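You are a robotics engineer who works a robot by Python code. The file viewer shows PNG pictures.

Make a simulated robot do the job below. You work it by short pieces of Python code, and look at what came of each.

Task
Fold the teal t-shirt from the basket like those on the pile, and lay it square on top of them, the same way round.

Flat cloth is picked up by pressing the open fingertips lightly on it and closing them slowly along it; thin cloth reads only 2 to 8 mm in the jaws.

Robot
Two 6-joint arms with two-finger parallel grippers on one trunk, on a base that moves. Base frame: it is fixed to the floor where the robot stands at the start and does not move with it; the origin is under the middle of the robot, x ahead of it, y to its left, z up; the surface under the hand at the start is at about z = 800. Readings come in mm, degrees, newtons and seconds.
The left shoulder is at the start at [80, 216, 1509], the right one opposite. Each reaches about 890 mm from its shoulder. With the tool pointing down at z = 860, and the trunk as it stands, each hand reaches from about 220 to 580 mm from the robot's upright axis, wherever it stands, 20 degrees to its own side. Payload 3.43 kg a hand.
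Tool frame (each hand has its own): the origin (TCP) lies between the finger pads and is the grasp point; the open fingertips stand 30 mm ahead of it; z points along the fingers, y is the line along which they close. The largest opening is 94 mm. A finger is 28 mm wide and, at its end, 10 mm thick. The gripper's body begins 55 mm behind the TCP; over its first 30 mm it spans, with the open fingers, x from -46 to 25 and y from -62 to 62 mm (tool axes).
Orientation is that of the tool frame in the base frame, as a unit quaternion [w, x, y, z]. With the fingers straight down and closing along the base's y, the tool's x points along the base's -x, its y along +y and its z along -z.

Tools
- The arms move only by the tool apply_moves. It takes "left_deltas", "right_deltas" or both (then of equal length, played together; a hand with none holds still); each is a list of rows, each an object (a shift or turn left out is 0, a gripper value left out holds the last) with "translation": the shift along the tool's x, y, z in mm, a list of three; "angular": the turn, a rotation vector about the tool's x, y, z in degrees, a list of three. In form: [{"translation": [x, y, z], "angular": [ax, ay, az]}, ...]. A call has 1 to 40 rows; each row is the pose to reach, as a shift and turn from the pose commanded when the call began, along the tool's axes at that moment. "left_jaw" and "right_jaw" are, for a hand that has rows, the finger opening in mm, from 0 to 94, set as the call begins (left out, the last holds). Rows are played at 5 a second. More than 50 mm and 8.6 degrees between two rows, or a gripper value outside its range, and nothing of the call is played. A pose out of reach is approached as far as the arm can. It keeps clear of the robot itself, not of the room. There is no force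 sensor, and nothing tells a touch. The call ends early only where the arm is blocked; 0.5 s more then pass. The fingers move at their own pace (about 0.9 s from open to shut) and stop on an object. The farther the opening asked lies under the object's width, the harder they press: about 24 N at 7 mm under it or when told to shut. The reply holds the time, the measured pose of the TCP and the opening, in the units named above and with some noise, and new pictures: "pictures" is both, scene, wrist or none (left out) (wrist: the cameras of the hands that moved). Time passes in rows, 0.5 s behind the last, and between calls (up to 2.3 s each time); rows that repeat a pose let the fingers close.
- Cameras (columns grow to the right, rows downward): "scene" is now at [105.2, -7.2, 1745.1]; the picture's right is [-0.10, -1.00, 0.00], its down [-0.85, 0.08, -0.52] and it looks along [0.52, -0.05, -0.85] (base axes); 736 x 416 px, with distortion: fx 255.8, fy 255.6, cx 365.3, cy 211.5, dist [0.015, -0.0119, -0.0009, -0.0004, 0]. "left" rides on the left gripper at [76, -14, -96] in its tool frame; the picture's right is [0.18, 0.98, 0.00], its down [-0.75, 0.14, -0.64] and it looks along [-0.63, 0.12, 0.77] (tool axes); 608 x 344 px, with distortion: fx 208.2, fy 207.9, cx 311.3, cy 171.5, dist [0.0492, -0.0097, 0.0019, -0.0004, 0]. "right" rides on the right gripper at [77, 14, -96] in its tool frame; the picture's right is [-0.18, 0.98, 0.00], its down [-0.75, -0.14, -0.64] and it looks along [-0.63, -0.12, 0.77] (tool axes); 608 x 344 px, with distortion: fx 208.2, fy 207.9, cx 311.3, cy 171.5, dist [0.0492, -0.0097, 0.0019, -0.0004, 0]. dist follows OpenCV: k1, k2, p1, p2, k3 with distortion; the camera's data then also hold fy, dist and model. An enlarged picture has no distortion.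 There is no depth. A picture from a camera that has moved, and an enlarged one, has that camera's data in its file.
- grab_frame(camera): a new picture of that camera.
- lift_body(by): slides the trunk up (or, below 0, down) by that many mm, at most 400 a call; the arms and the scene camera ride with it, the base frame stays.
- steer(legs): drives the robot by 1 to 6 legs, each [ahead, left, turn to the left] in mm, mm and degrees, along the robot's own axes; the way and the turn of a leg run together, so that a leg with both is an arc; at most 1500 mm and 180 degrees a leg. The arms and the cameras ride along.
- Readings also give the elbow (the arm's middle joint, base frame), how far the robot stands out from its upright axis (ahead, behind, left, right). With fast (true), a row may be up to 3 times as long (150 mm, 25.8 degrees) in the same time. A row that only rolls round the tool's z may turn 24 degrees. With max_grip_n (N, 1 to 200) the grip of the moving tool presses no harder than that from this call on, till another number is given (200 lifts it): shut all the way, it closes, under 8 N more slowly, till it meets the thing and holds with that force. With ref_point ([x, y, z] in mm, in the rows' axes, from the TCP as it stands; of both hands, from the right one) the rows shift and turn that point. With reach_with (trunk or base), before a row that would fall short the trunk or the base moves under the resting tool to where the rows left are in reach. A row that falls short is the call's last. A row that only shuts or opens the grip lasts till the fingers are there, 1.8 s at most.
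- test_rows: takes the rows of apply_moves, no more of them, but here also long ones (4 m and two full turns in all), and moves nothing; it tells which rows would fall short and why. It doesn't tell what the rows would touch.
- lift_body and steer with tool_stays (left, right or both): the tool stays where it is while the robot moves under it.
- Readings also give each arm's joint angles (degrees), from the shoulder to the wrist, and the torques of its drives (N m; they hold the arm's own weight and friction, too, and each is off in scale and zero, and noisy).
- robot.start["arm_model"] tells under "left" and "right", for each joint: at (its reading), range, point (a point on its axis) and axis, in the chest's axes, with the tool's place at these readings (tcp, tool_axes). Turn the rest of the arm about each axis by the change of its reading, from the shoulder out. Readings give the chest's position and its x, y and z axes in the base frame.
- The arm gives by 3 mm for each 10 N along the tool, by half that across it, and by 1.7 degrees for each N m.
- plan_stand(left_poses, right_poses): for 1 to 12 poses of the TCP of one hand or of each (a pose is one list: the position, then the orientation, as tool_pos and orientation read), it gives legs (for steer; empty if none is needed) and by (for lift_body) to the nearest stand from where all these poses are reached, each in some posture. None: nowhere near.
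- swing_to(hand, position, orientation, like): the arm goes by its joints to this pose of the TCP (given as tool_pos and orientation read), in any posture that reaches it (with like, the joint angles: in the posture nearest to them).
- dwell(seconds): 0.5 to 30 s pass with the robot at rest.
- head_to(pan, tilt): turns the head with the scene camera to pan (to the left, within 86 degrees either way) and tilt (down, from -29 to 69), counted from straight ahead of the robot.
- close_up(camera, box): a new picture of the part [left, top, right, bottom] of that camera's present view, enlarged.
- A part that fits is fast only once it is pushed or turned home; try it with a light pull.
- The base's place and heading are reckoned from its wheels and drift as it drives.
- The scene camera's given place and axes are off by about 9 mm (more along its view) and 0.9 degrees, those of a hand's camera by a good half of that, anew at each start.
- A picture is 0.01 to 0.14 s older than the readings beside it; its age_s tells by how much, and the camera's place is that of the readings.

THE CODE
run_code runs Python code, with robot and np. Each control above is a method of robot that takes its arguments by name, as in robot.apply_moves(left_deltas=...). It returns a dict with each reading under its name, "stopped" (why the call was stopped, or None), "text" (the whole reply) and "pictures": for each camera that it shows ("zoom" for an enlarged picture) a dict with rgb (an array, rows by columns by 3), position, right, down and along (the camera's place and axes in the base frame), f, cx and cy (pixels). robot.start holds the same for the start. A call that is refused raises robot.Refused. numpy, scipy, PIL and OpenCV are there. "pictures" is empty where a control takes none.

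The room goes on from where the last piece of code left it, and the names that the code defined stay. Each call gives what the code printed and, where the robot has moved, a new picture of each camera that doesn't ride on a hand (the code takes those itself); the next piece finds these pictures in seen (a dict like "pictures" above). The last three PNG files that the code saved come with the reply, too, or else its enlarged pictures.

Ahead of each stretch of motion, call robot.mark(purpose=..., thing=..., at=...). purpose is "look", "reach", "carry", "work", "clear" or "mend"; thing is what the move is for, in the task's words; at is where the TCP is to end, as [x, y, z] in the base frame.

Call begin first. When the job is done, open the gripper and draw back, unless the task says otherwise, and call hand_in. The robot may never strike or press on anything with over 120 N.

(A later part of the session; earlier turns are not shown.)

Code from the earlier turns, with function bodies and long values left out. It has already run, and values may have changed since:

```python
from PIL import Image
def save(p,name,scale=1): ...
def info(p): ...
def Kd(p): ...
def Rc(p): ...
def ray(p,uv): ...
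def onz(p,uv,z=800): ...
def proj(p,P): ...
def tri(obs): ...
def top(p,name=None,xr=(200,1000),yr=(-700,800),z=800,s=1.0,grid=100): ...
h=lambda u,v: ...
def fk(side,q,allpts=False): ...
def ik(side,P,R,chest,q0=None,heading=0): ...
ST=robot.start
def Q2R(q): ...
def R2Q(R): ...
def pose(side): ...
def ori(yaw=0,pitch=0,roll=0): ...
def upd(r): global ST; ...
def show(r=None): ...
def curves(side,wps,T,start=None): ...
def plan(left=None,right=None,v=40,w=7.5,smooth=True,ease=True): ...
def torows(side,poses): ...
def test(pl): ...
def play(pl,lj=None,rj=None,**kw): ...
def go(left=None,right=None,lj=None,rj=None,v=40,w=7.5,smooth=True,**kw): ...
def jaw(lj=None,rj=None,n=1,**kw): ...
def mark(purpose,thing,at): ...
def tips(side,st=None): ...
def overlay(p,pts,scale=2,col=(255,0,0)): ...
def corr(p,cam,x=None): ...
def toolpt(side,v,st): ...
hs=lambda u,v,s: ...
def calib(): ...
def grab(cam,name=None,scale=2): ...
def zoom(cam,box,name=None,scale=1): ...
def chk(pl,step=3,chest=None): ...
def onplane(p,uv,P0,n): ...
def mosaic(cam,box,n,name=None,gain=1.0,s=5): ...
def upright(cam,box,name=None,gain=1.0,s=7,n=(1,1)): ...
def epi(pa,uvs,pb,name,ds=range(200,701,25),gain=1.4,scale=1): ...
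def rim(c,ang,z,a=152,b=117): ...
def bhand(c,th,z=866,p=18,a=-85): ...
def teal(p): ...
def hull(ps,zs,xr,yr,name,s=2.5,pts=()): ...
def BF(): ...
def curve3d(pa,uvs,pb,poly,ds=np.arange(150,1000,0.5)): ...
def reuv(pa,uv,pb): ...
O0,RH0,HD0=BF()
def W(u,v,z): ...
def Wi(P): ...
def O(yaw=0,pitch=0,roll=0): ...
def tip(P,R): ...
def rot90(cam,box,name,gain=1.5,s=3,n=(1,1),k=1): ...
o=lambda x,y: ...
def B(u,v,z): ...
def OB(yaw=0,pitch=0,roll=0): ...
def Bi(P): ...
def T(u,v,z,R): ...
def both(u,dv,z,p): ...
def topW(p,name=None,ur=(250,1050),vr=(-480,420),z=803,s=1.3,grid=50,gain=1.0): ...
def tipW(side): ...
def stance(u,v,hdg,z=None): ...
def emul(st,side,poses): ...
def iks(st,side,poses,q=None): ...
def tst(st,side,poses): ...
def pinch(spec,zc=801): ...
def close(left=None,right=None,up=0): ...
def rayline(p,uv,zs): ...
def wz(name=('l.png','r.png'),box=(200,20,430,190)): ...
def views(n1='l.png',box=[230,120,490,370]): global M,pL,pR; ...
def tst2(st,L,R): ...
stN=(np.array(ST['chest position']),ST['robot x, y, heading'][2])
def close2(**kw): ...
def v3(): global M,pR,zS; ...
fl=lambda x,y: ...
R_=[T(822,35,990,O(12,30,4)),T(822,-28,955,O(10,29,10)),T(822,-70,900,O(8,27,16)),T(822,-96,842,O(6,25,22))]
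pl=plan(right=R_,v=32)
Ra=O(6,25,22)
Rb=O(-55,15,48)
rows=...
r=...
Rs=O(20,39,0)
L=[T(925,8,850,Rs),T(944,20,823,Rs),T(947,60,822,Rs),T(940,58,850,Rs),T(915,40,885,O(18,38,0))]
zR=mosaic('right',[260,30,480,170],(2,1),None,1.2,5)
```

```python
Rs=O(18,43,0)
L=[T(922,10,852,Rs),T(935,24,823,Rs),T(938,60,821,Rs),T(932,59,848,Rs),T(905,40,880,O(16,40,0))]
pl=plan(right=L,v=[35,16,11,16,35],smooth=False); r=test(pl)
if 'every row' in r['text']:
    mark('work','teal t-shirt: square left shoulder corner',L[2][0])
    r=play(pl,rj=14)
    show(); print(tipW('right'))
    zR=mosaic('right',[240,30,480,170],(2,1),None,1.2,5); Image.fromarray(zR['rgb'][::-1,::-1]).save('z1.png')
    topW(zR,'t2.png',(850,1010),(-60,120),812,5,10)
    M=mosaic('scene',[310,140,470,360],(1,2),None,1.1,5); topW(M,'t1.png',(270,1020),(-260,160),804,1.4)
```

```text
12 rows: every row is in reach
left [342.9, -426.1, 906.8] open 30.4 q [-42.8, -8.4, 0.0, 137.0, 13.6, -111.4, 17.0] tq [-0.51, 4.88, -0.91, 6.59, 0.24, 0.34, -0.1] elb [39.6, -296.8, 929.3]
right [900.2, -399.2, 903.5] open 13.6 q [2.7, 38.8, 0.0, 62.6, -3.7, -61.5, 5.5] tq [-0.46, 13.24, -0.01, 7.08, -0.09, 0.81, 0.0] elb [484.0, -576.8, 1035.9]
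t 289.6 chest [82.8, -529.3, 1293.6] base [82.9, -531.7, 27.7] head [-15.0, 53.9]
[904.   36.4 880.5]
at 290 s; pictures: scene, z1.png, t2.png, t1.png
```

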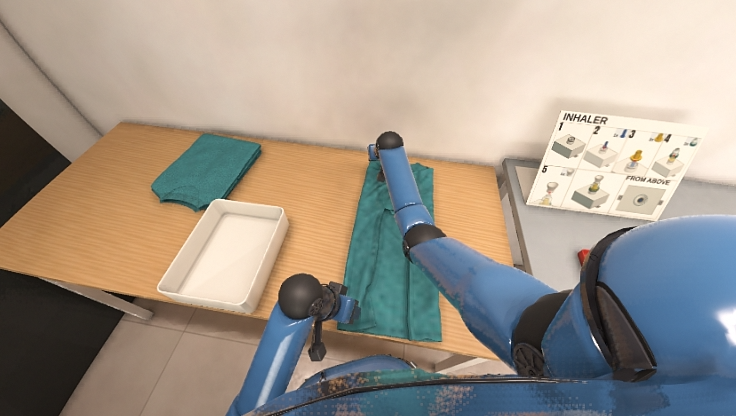

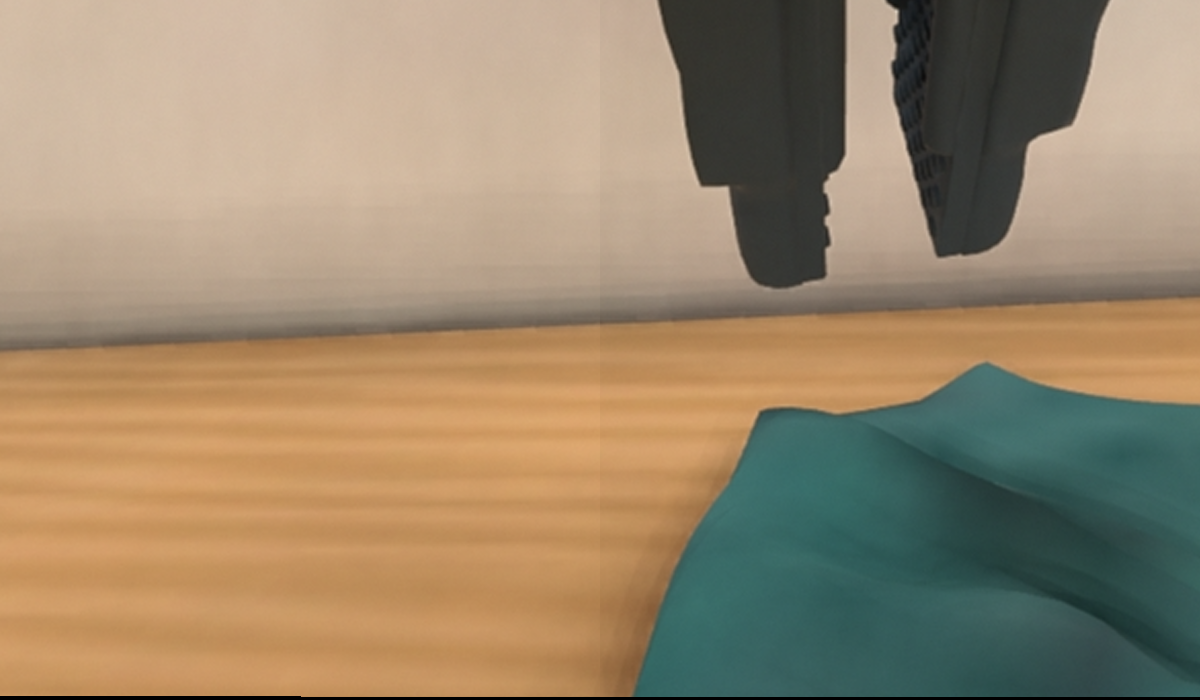

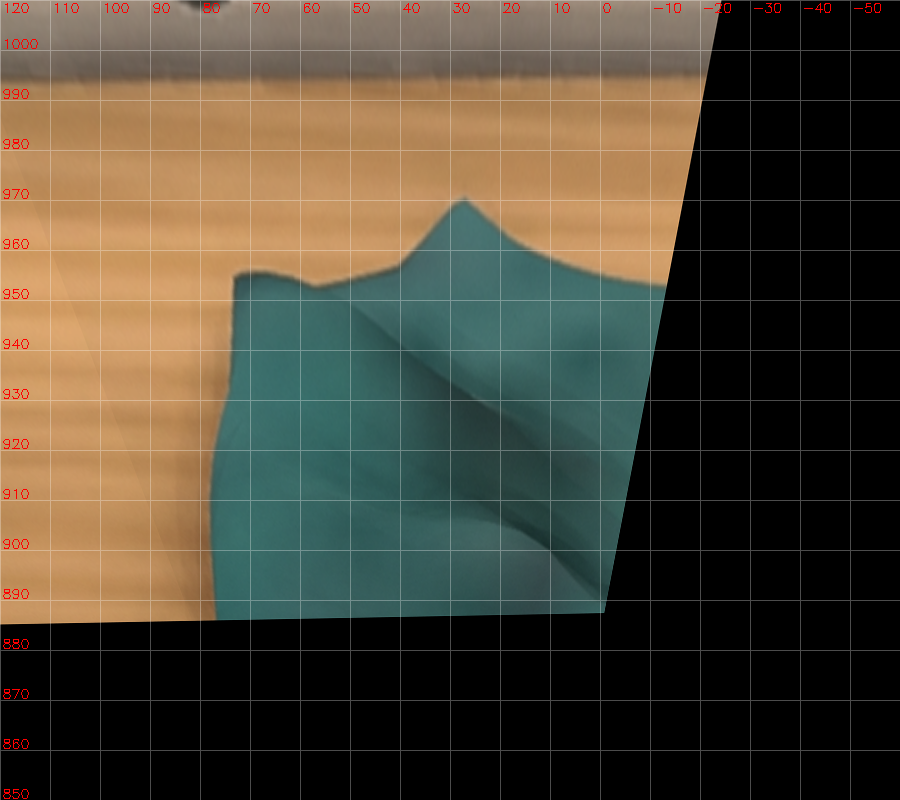

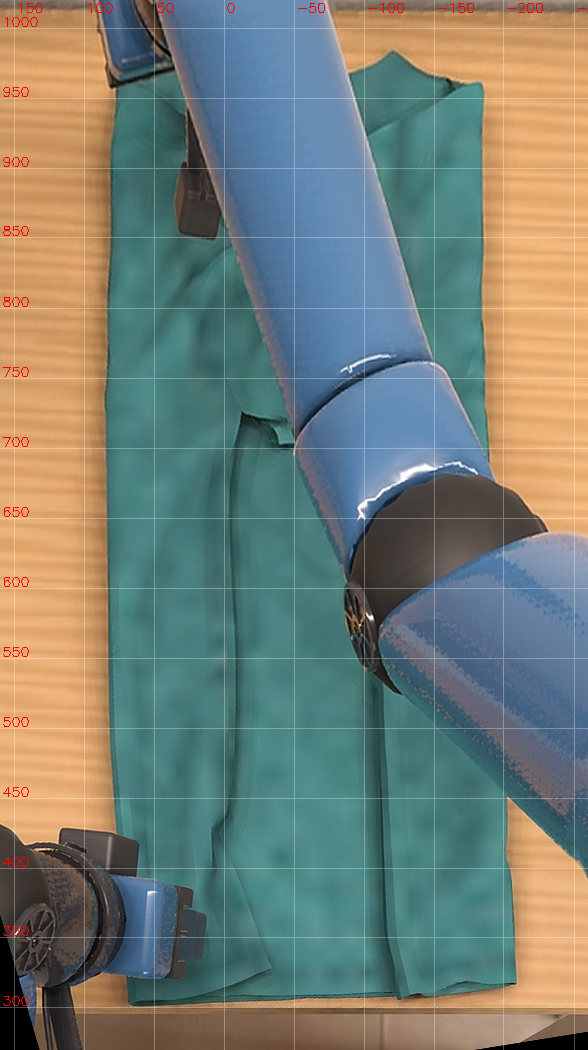

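```python
M=mosaic('scene',[140,120,330,325],(2,2),'s.png',1.0,5)
topW(M,'t1.png',(250,700),(240,620),882,2.2,20)
topW(M,'t2.png',(540,1040),(480,900),836,2.0,20)
print(Wi(np.array([652,-158,0.])),16.7-HD0)
```

```text
[654.14923265 288.67634372   0.        ] 12.799999999999999
at 290 s; pictures: s.png, t1.png, t2.png
```

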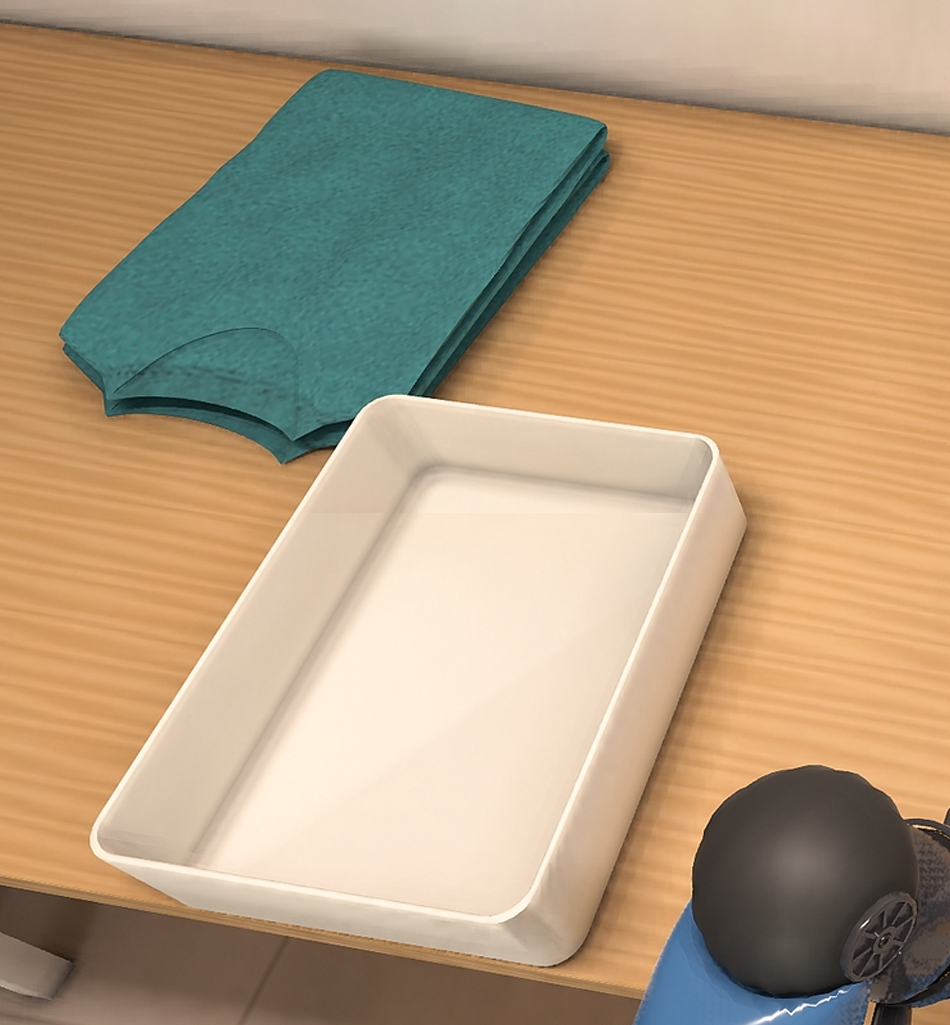

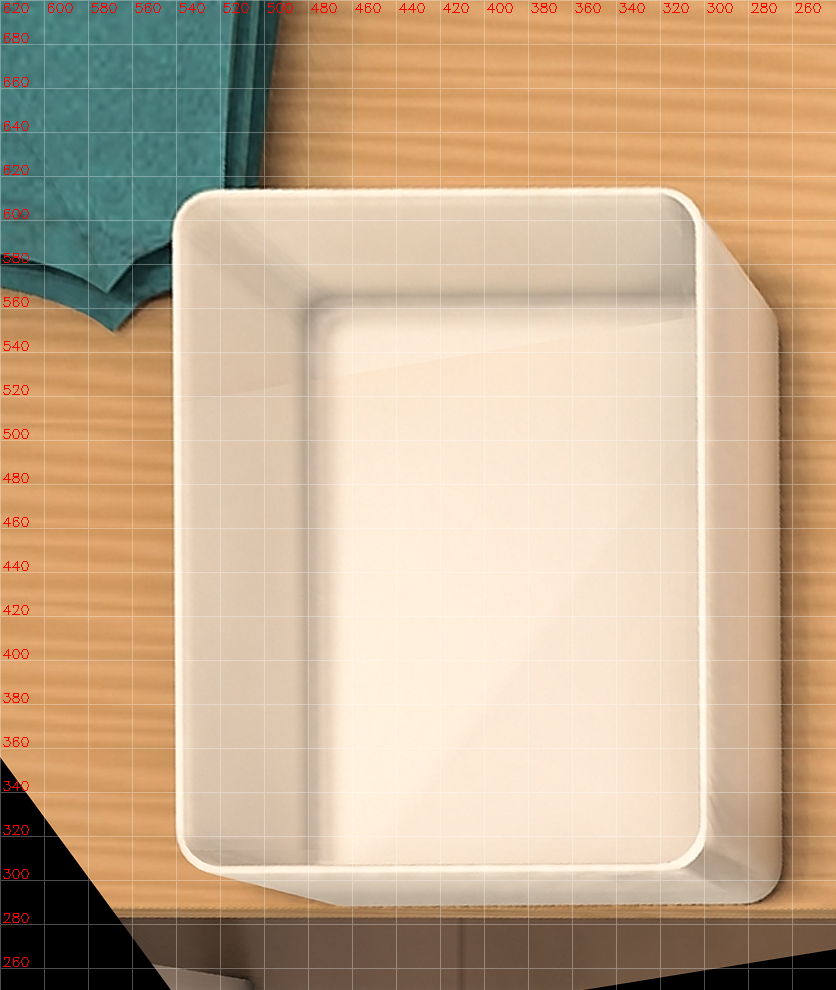

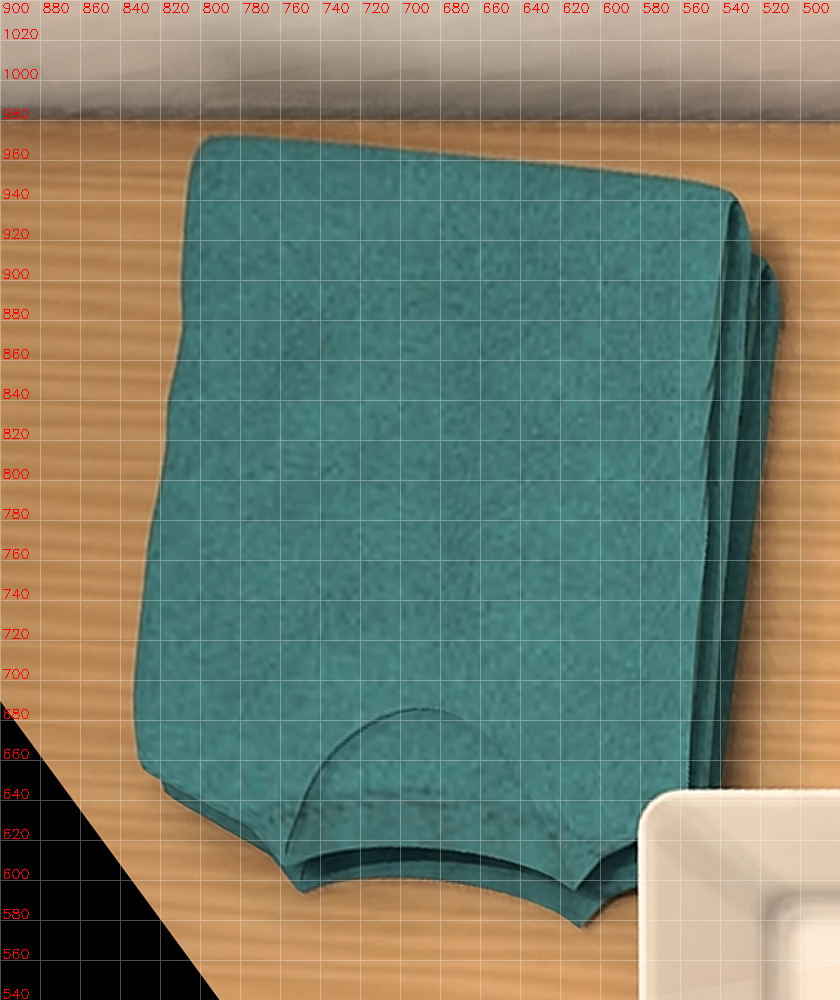

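```python
for Rd in (O(-62,17,30),O(-62,17,10),O(-70,18,20)):
    L=[T(358,-45,850,Rd),T(368,-62,812,Rd),T(368,-62,806.5,Rd),T(335,-54,806.5,Rd),T(338,-45,850,Rd),T(350,20,880,O(-50,20,30))]
    pl=plan(left=L,v=[35,16,8,12,20,35],smooth=False); r=test(pl)
iks(stN,'left',L)
```

```text
15 rows: every row is in reach
20 rows: every row is in reach
19 rows: every row is in reach
left [358. -45. 850.] [ -53.6    0.9    0.   122.1   12.2 -108.6  -14.8] 0.0 elbow [ 84. 166. 932.]
left [368. -62. 812.] [ -55.3    1.1    0.   114.5   11.3 -101.1  -14.9] 0.0 elbow [ 85. 164. 932.]
left [368. -62. 806.] [ -55.3    0.8    0.   113.7   11.3 -100.1  -15.1] 0.0 elbow [ 83. 165. 932.]
left [335. -54. 806.] [ -57.2   -4.1    0.   119.1   10.8 -100.2  -13.3] 0.0 elbow [ 56. 181. 929.]
left [338. -45. 850.] [ -55.5   -1.7    0.   125.    11.7 -108.6  -13.2] 0.0 elbow [ 70. 173. 930.]
left [350.  20. 880.] [ -46.6   -5.5    0.   134.6    9.6 -110.9    7.7] 0.0 elbow [ 50. 187. 929.]
at 290 s; pictures: scene
```

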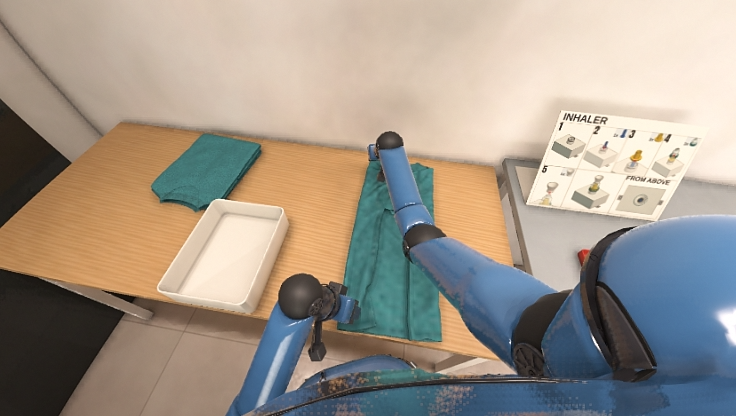

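```python
Rd=O(-62,17,30)
L=[T(360,-48,848,Rd),T(370,-66,815,Rd),T(370,-66,808.5,Rd),T(336,-57,808.5,Rd)]
pl=plan(left=L,v=[35,18,6,10],smooth=False); r=test(pl)
if 'every row' in r['text']:
    mark('work','teal t-shirt: draw hem over the table edge',L[-1][0])
    r=play(pl,lj=16)
    show(); print(tipW('left'))
    wz(('l.png',None),(130,10,490,210))
    M=mosaic('scene',[310,140,470,370],(1,2),None,1.1,5); topW(M,'t1.png',(240,1020),(-260,160),804,1.4)
```

```text
11 rows: left hand would fall short: row 6 (row 6: the arm would meet the robot's body; short by 7.0 mm and 0.0 degrees; another posture of the arm reaches the last pose; with reach_with the robot looks for a place from which the rows are in reach)
at 290 s; pictures: scene
```

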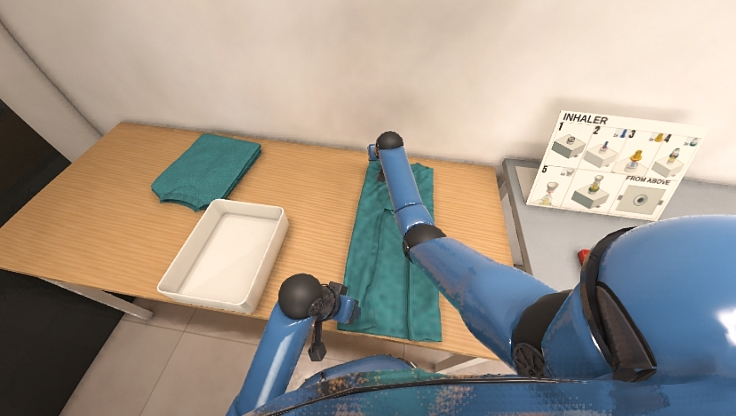

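```python
Rd=O(-65,22,25)
L=[T(360,-44,848,Rd),T(370,-60,816,Rd),T(370,-60,809.8,Rd),T(336,-52,809.8,Rd)]
pl=plan(left=L,v=[35,18,6,10],smooth=False); r=test(pl)
if 'every row' in r['text']:
    mark('work','teal t-shirt: draw hem over the table edge',L[-1][0])
    r=play(pl,lj=16)
    show(); print(tipW('left'))
    wz(('l.png',None),(130,10,490,210))
    M=mosaic('scene',[310,140,470,370],(1,2),None,1.1,5); topW(M,'t1.png',(240,1020),(-260,160),804,1.4)
```

```text
12 rows: every row is in reach
left [353.6, -510.2, 837.6] open 16.5 q [-56.0, -6.8, 0.0, 121.5, 11.5, -95.9, -4.3] tq [-0.35, 6.65, -0.85, 7.17, 0.26, 0.36, -0.07] elb [46.4, -299.1, 929.5]
right [900.0, -399.3, 903.9] open 13.6 q [2.8, 38.8, 0.0, 62.5, -3.7, -61.5, 5.5] tq [-0.14, 13.16, -0.04, 7.72, -0.03, 0.75, 0.01] elb [484.0, -576.8, 1035.9]
t 292.3 chest [82.2, -529.4, 1293.6] base [82.9, -531.7, 27.6] head [-15.0, 53.9]
[337.3 -52.5 809.7]
at 292 s; pictures: scene, l.png, t1.png
```

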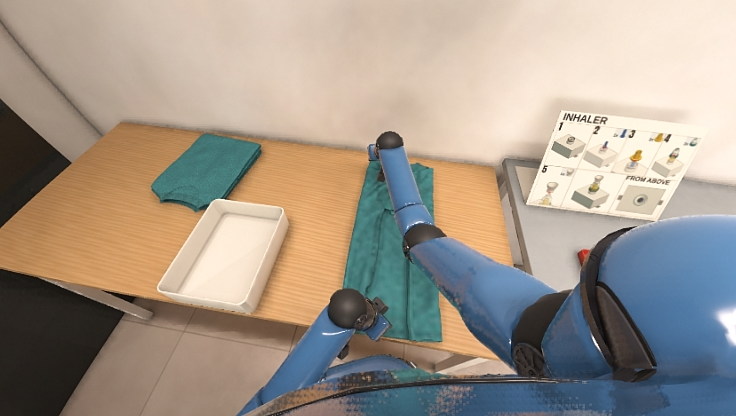

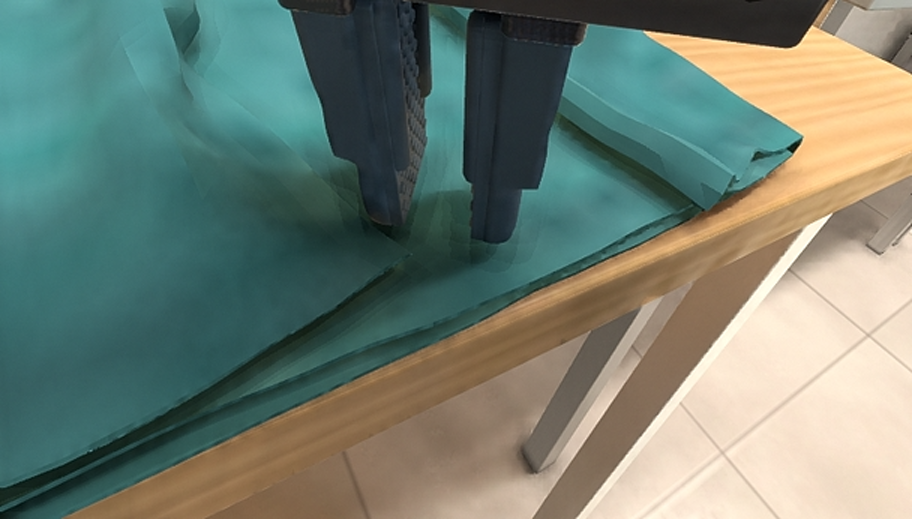

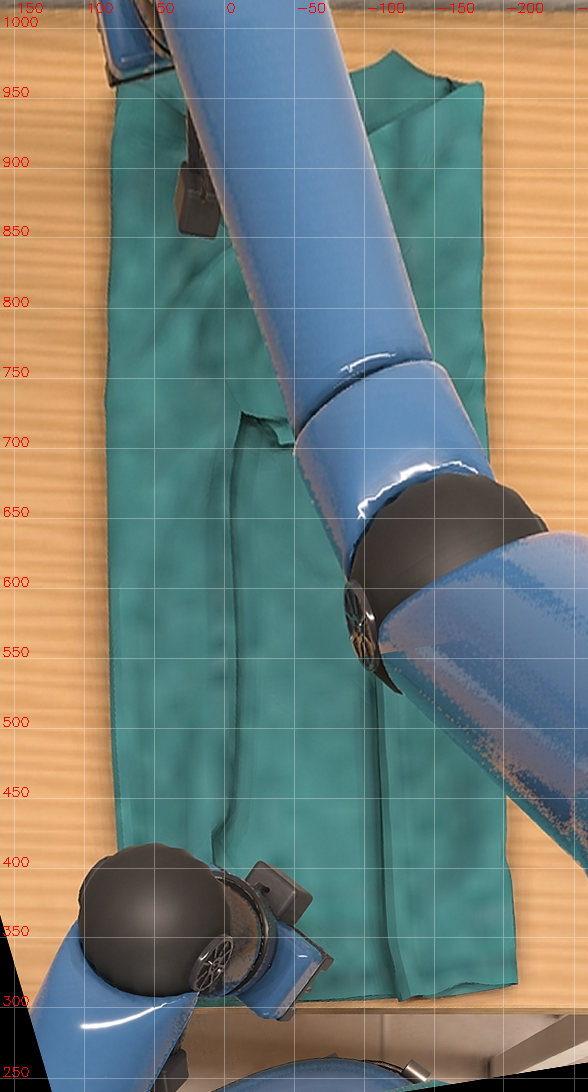

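```python
Rd=O(-65,22,15)
L=[T(342,-55,818,O(-65,22,22)),T(366,-61,819,Rd),T(371,-62,812,Rd),T(371,-62,805.5,Rd),T(371,-62,805.5,Rd)]
pl=plan(left=L,v=[12,16,8,4,4],smooth=False); pl['left']+=[T(371-34*f,-62+8*f,805.5,Rd) for f in(.2,.5,.8,1)]
r=test(pl)
if 'every row' in r['text']:
    mark('mend','teal t-shirt: draw hem over the table edge',pl['left'][-1][0])
    r=play(pl)
    show(); print(tipW('left'))
    wz(('l.png',None),(130,10,490,210))
    M=mosaic('scene',[310,140,470,370],(1,2),None,1.1,5); topW(M,'t1.png',(240,1020),(-260,160),804,1.4)
```

```text
11 rows: every row is in reach
left [355.3, -511.7, 836.9] open 16.6 q [-56.2, -6.8, 0.0, 120.9, 11.5, -94.8, -14.4] tq [-0.18, 3.4, -0.86, 5.32, 0.37, -0.32, -0.07] elb [46.4, -299.1, 929.5]
right [900.1, -399.4, 903.8] open 13.6 q [2.8, 38.8, 0.0, 62.5, -3.7, -61.5, 5.5] tq [-0.51, 12.91, 0.12, 7.97, -0.08, 0.77, 0.0] elb [484.0, -576.8, 1035.9]
t 294.8 chest [82.3, -529.5, 1293.6] base [82.9, -531.7, 27.7] head [-15.0, 53.9]
[339.  -54.3 809.2]
at 295 s; pictures: scene, l.png, t1.png
```

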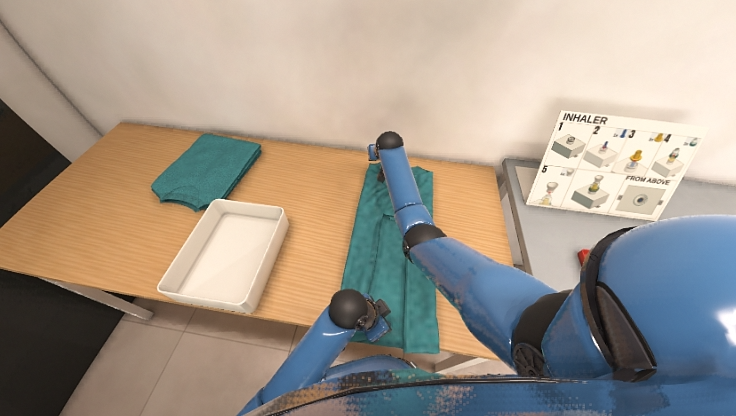

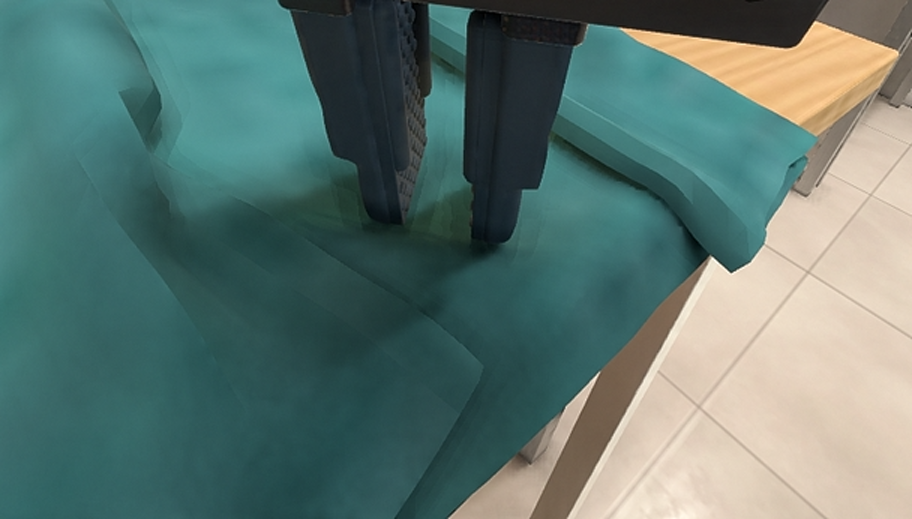

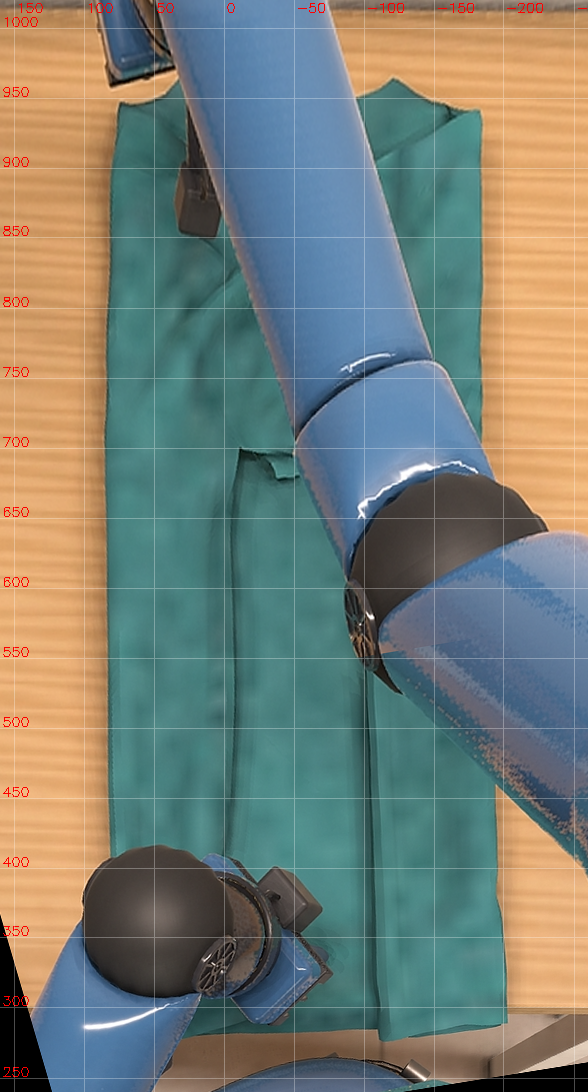

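```python
pl={'left':[T(337-12*f,-54+20*f,805.8,Rd) for f in(.25,.6,.9,1)]+[T(325,-34,814,Rd),T(329,-28,835,Rd),T(338,-10,862,O(-58,22,15)),T(348,20,882,O(-50,22,15)),T(354,40,890,O(-44,22,15))]}
r=test(pl)
if 'every row' in r['text']:
    mark('work','teal t-shirt: draw hem over the table edge',pl['left'][3][0])
    r=play(pl)
    show(); print(tipW('left'))
    wz(('l.png',None),(130,0,490,200))
    M=mosaic('scene',[310,140,470,370],(1,2),None,1.1,5); topW(M,'t1.png',(240,1020),(-260,160),804,1.4)
```

```text
9 rows: every row is in reach
left [360.2, -420.9, 914.1] open 16.5 q [-43.0, -7.3, 0.0, 137.2, 9.8, -109.8, -4.8] tq [-0.35, 5.56, -0.91, 6.18, 0.18, 0.48, -0.08] elb [46.3, -298.2, 931.8]
right [900.1, -399.7, 903.8] open 13.6 q [2.8, 38.8, 0.0, 62.6, -3.7, -61.5, 5.5] tq [0.0, 13.28, 0.19, 7.54, -0.04, 0.79, -0.02] elb [484.0, -576.8, 1035.9]
t 297.3 chest [82.4, -529.6, 1293.6] base [82.9, -531.7, 27.6] head [-15.0, 53.9]
[353.   38.4 886.2]
at 297 s; pictures: scene, l.png, t1.png
```

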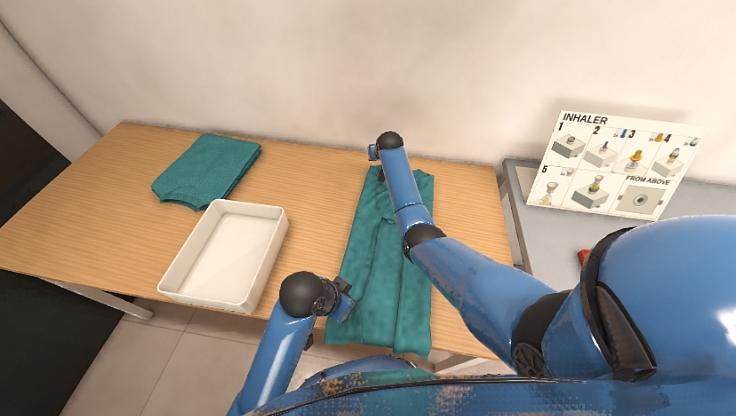

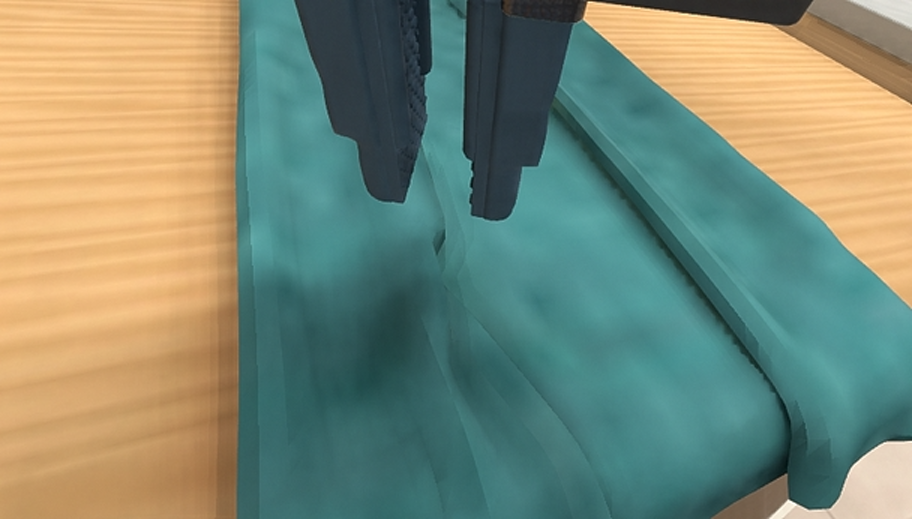

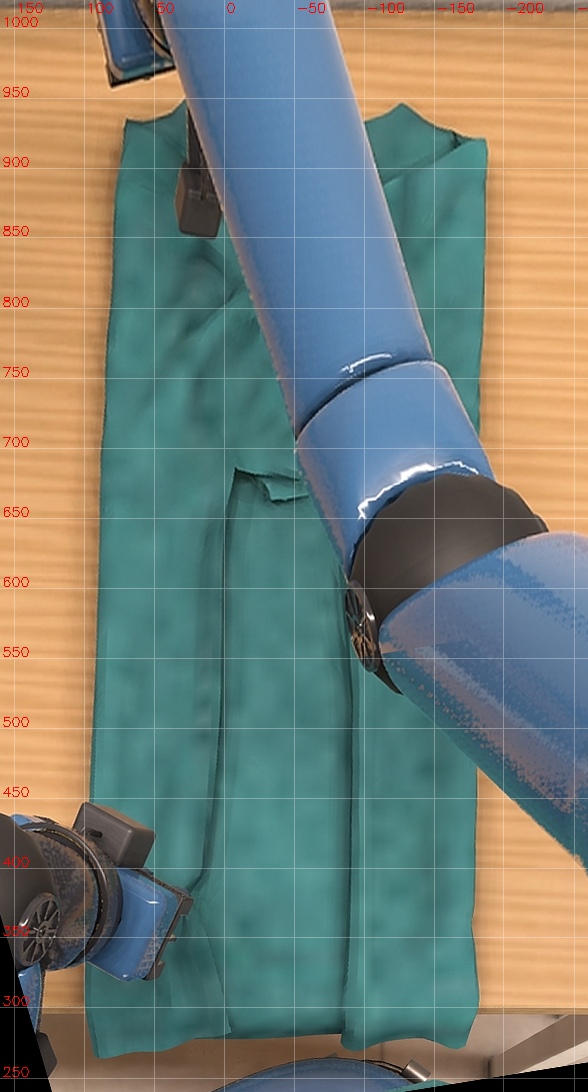

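```python
def bh(c,th,a=20,p=24,z=866):
    """TCP on the basket's right wall; c, th in the table frame"""
    t=np.radians(th); return (W(c[0]+a*np.cos(t)+117*np.sin(t),c[1]+a*np.sin(t)-117*np.cos(t),z),O(th,p))
mark('reach','basket',bh((459,419),.3)[0])
r=upd(robot.steer(legs=[[10,-6.7,-23.8]])); print(r['stopped'])
r=upd(robot.head_to(pan=0,tilt=52))
def base(): return Wi(np.r_[ST['robot x, y, heading'][:2],0])[:2].round(1), round(ST['robot x, y, heading'][2]-HD0,1)
show(); print(base(),tipW('left'),tipW('right'))
stN=(np.array(ST['chest position']),ST['robot x, y, heading'][2])
P0=bh((459,419),.3)
L=[T(420,120,935,O(-20,24,8)),(P0[0]+[0,0,72],P0[1]),P0,bh((555,358),6.5),bh((654,288.7),12.8)]
iks(stN,'left',L); print(tst(stN,'left',L))
M=mosaic('scene',[190,140,470,380],(2,2),None,1.0,4); topW(M,'t1.png',(250,700),(200,620),884,2.2,20); topW(M,'t2.png',(240,1020),(-260,400),804,1.3)
```

```text
None
left [392.1, -540.1, 913.5] open 16.5 q [-43.2, -7.4, 0.0, 137.3, 9.7, -109.7, -4.9] tq [-0.41, 5.31, -0.87, 6.47, 0.17, 0.39, -0.09] elb [147.9, -302.9, 928.9]
right [897.2, -732.0, 904.9] open 13.6 q [2.8, 38.8, 0.0, 62.6, -3.7, -61.5, 5.5] tq [-0.17, 12.98, 0.16, 7.79, -0.05, 0.77, -0.03] elb [444.2, -732.9, 1032.7]
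t 300.4 chest [93.1, -534.7, 1294.8] base [95.6, -536.1, 4.5] head [0.0, 51.9]
(array([ 73.3, -50.7]), 0.6) [373.  -85.1 885.6] [ 878.9 -303.   881.9]
left [420. 120. 935.] [  -4.2  -11.4    0.   147.     8.3 -115.    -3.8] 30.7 elbow [113. 169. 932.]
left [492. 302. 911.] [  27.9   -1.5    0.   135.4   11.9 -112.   -21.5] 0.0 elbow [173. 180. 932.]
left [492. 302. 839.] [ 27.9  -7.9   0.  127.1  11.2 -97.6 -24.6] 0.0 elbow [136. 161. 931.]
left [600. 245. 839.] [ 10.1   4.5   0.  113.5   1.7 -94.1  -3.7] 0.0 elbow [213. 179. 937.]
left [711. 182. 839.] [ -1.4  20.5   0.   91.5  -5.5 -88.6  12.6] 0.0 elbow [310. 165. 968.]
left hand would fall short: row 1, 2 (row 1: joint 3 at its end (1 is at the shoulder); short by 120.0 mm and 23.0 degrees; another posture of the arm reaches the last pose; with reach_with the robot looks for a place from which the rows are in reach)
at 300 s; pictures: scene, t1.png, t2.png
```

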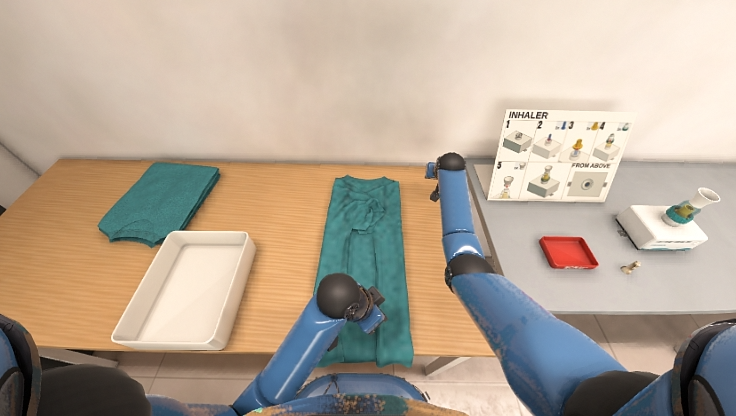

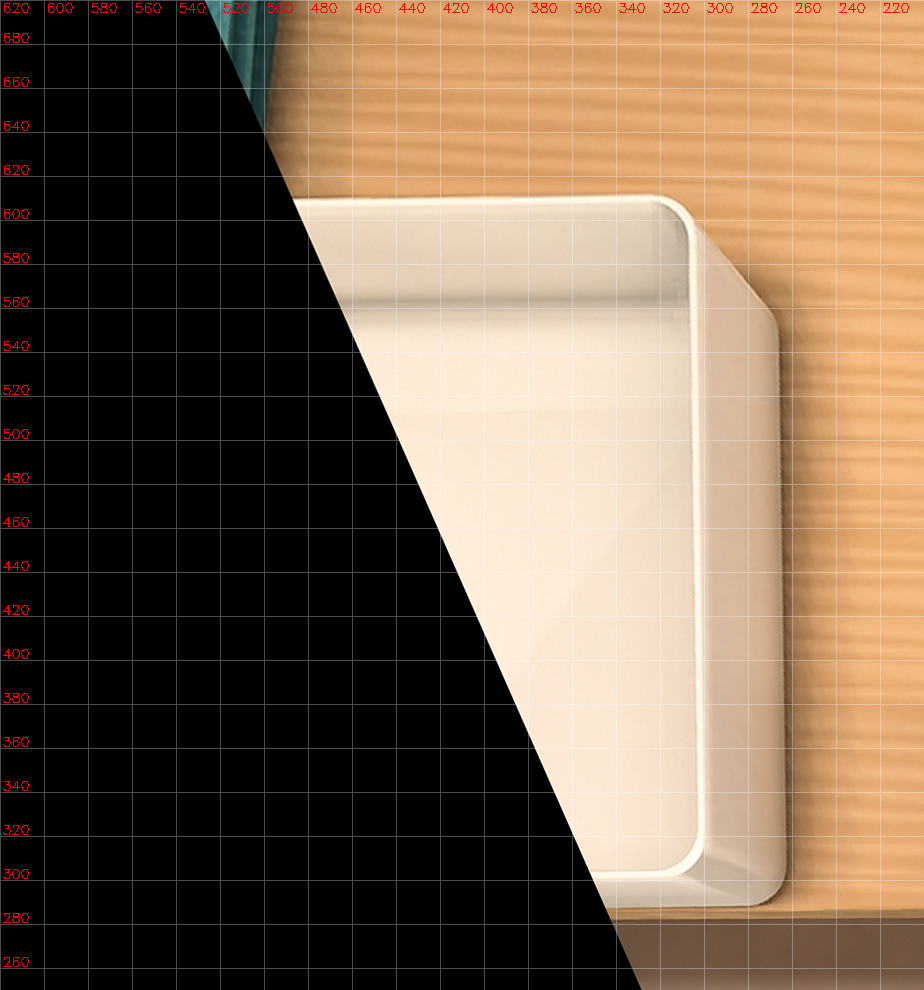

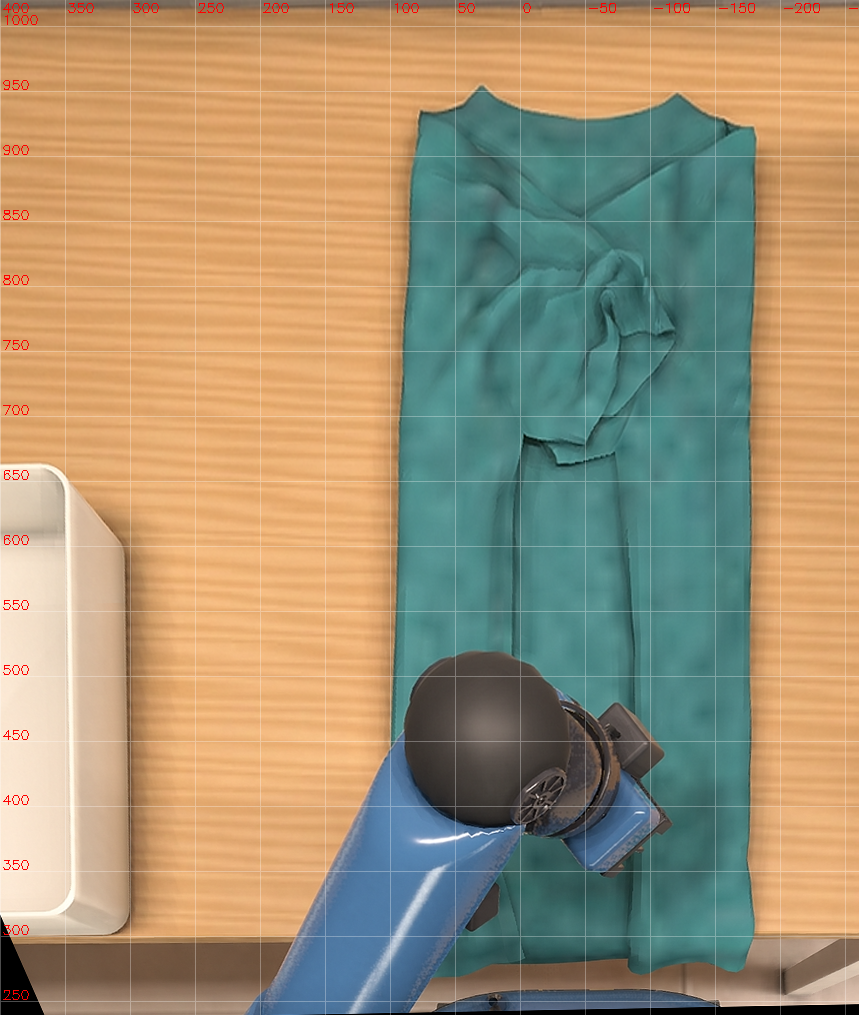

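```python
cB=(457,420); thB=0.8
P0=bh(cB,thB,45,20,868)
L=[T(450,70,900,O(-36,25,16)),T(500,215,916,O(-10,26,6)),T(512,298,912,O(thB,24,0)),T(513,303.5,885,O(thB,22,0)),P0]
pl=plan(left=L,v=[45,45,35,18,14]); r=test(pl); print(Wi(tip(*P0)))
print(tst(stN,'left',[L[-2],P0,bh((555,358),6.5,45,20,868),bh((654,288.7),12.8,45,20,868)]))
iks(stN,'left',L+[bh((654,288.7),12.8,45,20,868)])
```

```text
16 rows: every row is in reach
[513.88879282 303.78296321 839.80922138]
every row is in reach
left [450.  70. 900.] [ -10.6  -12.     0.   143.    11.2 -107.9   -4.4] 0.0 elbow [110. 174. 933.]
left [500. 215. 916.] [  14.1   -4.8    0.   139.4   11.2 -110.3  -12.5] 0.0 elbow [155. 169. 931.]
left [512. 298. 912.] [  25.2    1.     0.   132.9   10.6 -111.6  -19.1] 0.0 elbow [187. 186. 933.]
left [513. 303. 885.] [  25.4    0.     0.   128.8    9.7 -108.5  -20.5] 0.0 elbow [182. 184. 933.]
left [514. 304. 840.] [  24.8   -2.2    0.   122.6    8.4 -102.   -21.5] 0.0 elbow [169. 177. 931.]
left [734. 187. 840.] [ -0.4  26.7   0.   83.1  -4.3 -90.3  11.8] 0.0 elbow [344. 168. 988.]
at 300 s; pictures: scene
```

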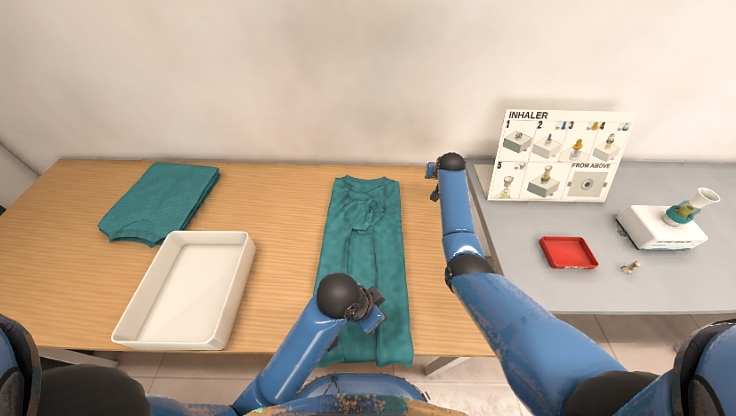

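```python
mark('reach','basket',P0[0])
r=play(pl,lj=50)
show(); print(tipW('left'))
pL=grab('left'); Image.fromarray(pL['rgb'][::-1,::-1]).resize((1216,688),Image.BICUBIC).save('l.png')
topW(pL,'t1.png',(400,640),(220,380),884,3,20)
```

```text
left [500.6, -153.8, 868.7] open 50.4 q [24.7, -2.7, 0.0, 123.4, 8.6, -102.0, -21.5] tq [-0.4, 7.13, -0.88, 7.27, 0.19, 0.29, -0.09] elb [172.9, -300.3, 931.0]
right [897.3, -731.9, 904.9] open 13.6 q [2.8, 38.8, 0.0, 62.6, -3.7, -61.5, 5.5] tq [-0.31, 13.1, -0.04, 7.53, -0.09, 0.76, -0.02] elb [444.2, -732.9, 1032.7]
t 304.1 chest [93.2, -534.6, 1294.8] base [95.6, -536.1, 4.5] head [0.0, 51.9]
[513.8 303.3 840.6]
at 304 s; pictures: scene, l.png, t1.png
```

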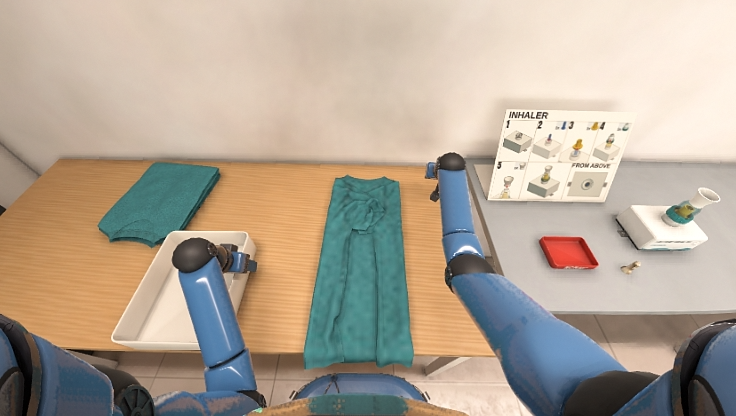

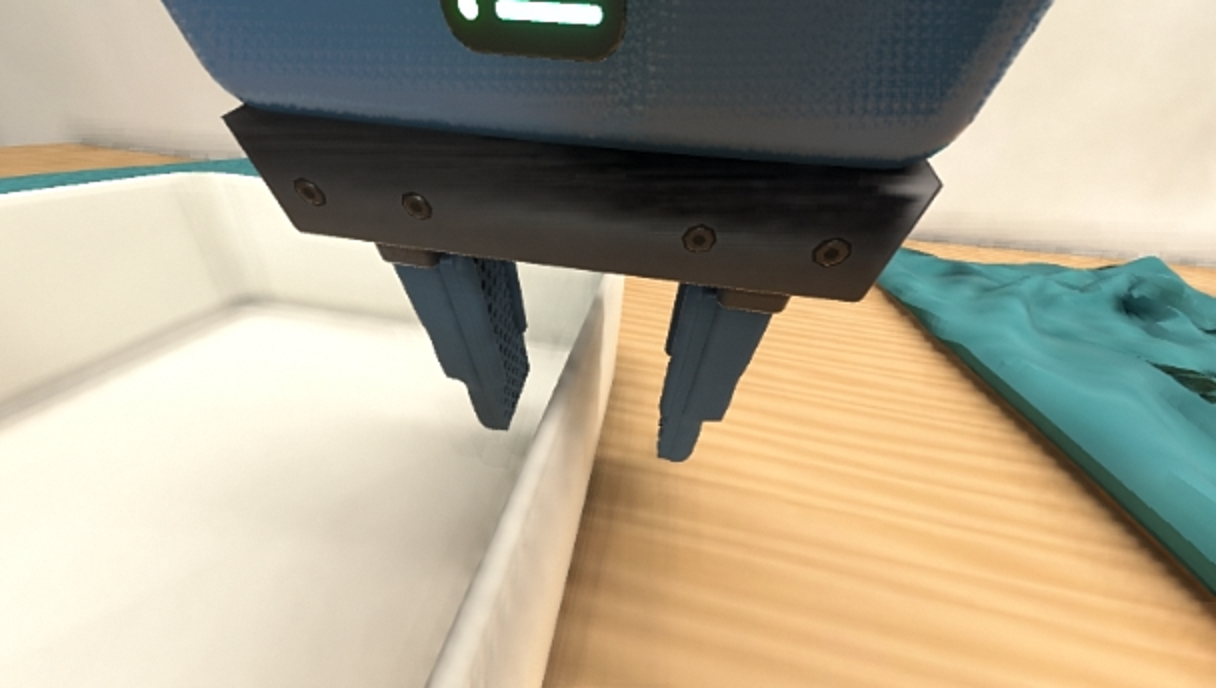

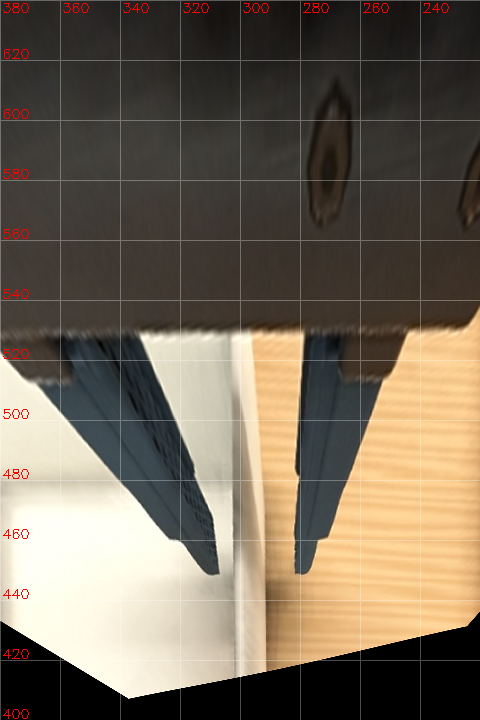

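```python
r=jaw(lj=0); print(ST['left_opening'])
L=[bh((555,358),6.5,45,20,868),bh((654,288.7),12.8,45,20,868)]
pl=plan(left=L,v=22,w=3); r=test(pl)
if 'every row' in r['text'] and 4<ST['left_opening']<14:
    mark('carry','basket',L[-1][0])
    r=play(pl)
    show(); print(tipW('left'))
    M=mosaic('scene',[190,140,470,380],(2,2),None,1.0,4)
    im=overlay(M,rim((652,-158),16.7,884),1); Image.fromarray(im).save('s.png')
```

```text
8.1
13 rows: every row is in reach
left [727.9, -258.5, 868.4] open 8.1 q [-0.8, 26.3, 0.0, 84.0, -4.5, -90.7, 12.1] tq [-0.83, 16.87, -0.84, 7.82, -0.11, 0.25, -0.13] elb [350.2, -296.6, 986.2]
right [897.5, -732.0, 904.7] open 13.6 q [2.8, 38.8, 0.0, 62.6, -3.7, -61.5, 5.5] tq [-0.2, 13.4, 0.06, 7.52, -0.05, 0.78, -0.03] elb [444.2, -732.9, 1032.7]
t 308.5 chest [93.5, -534.7, 1294.8] base [95.6, -536.1, 4.5] head [0.0, 51.9]
[733.1 185.6 840.2]
at 308 s; pictures: scene, s.png
```

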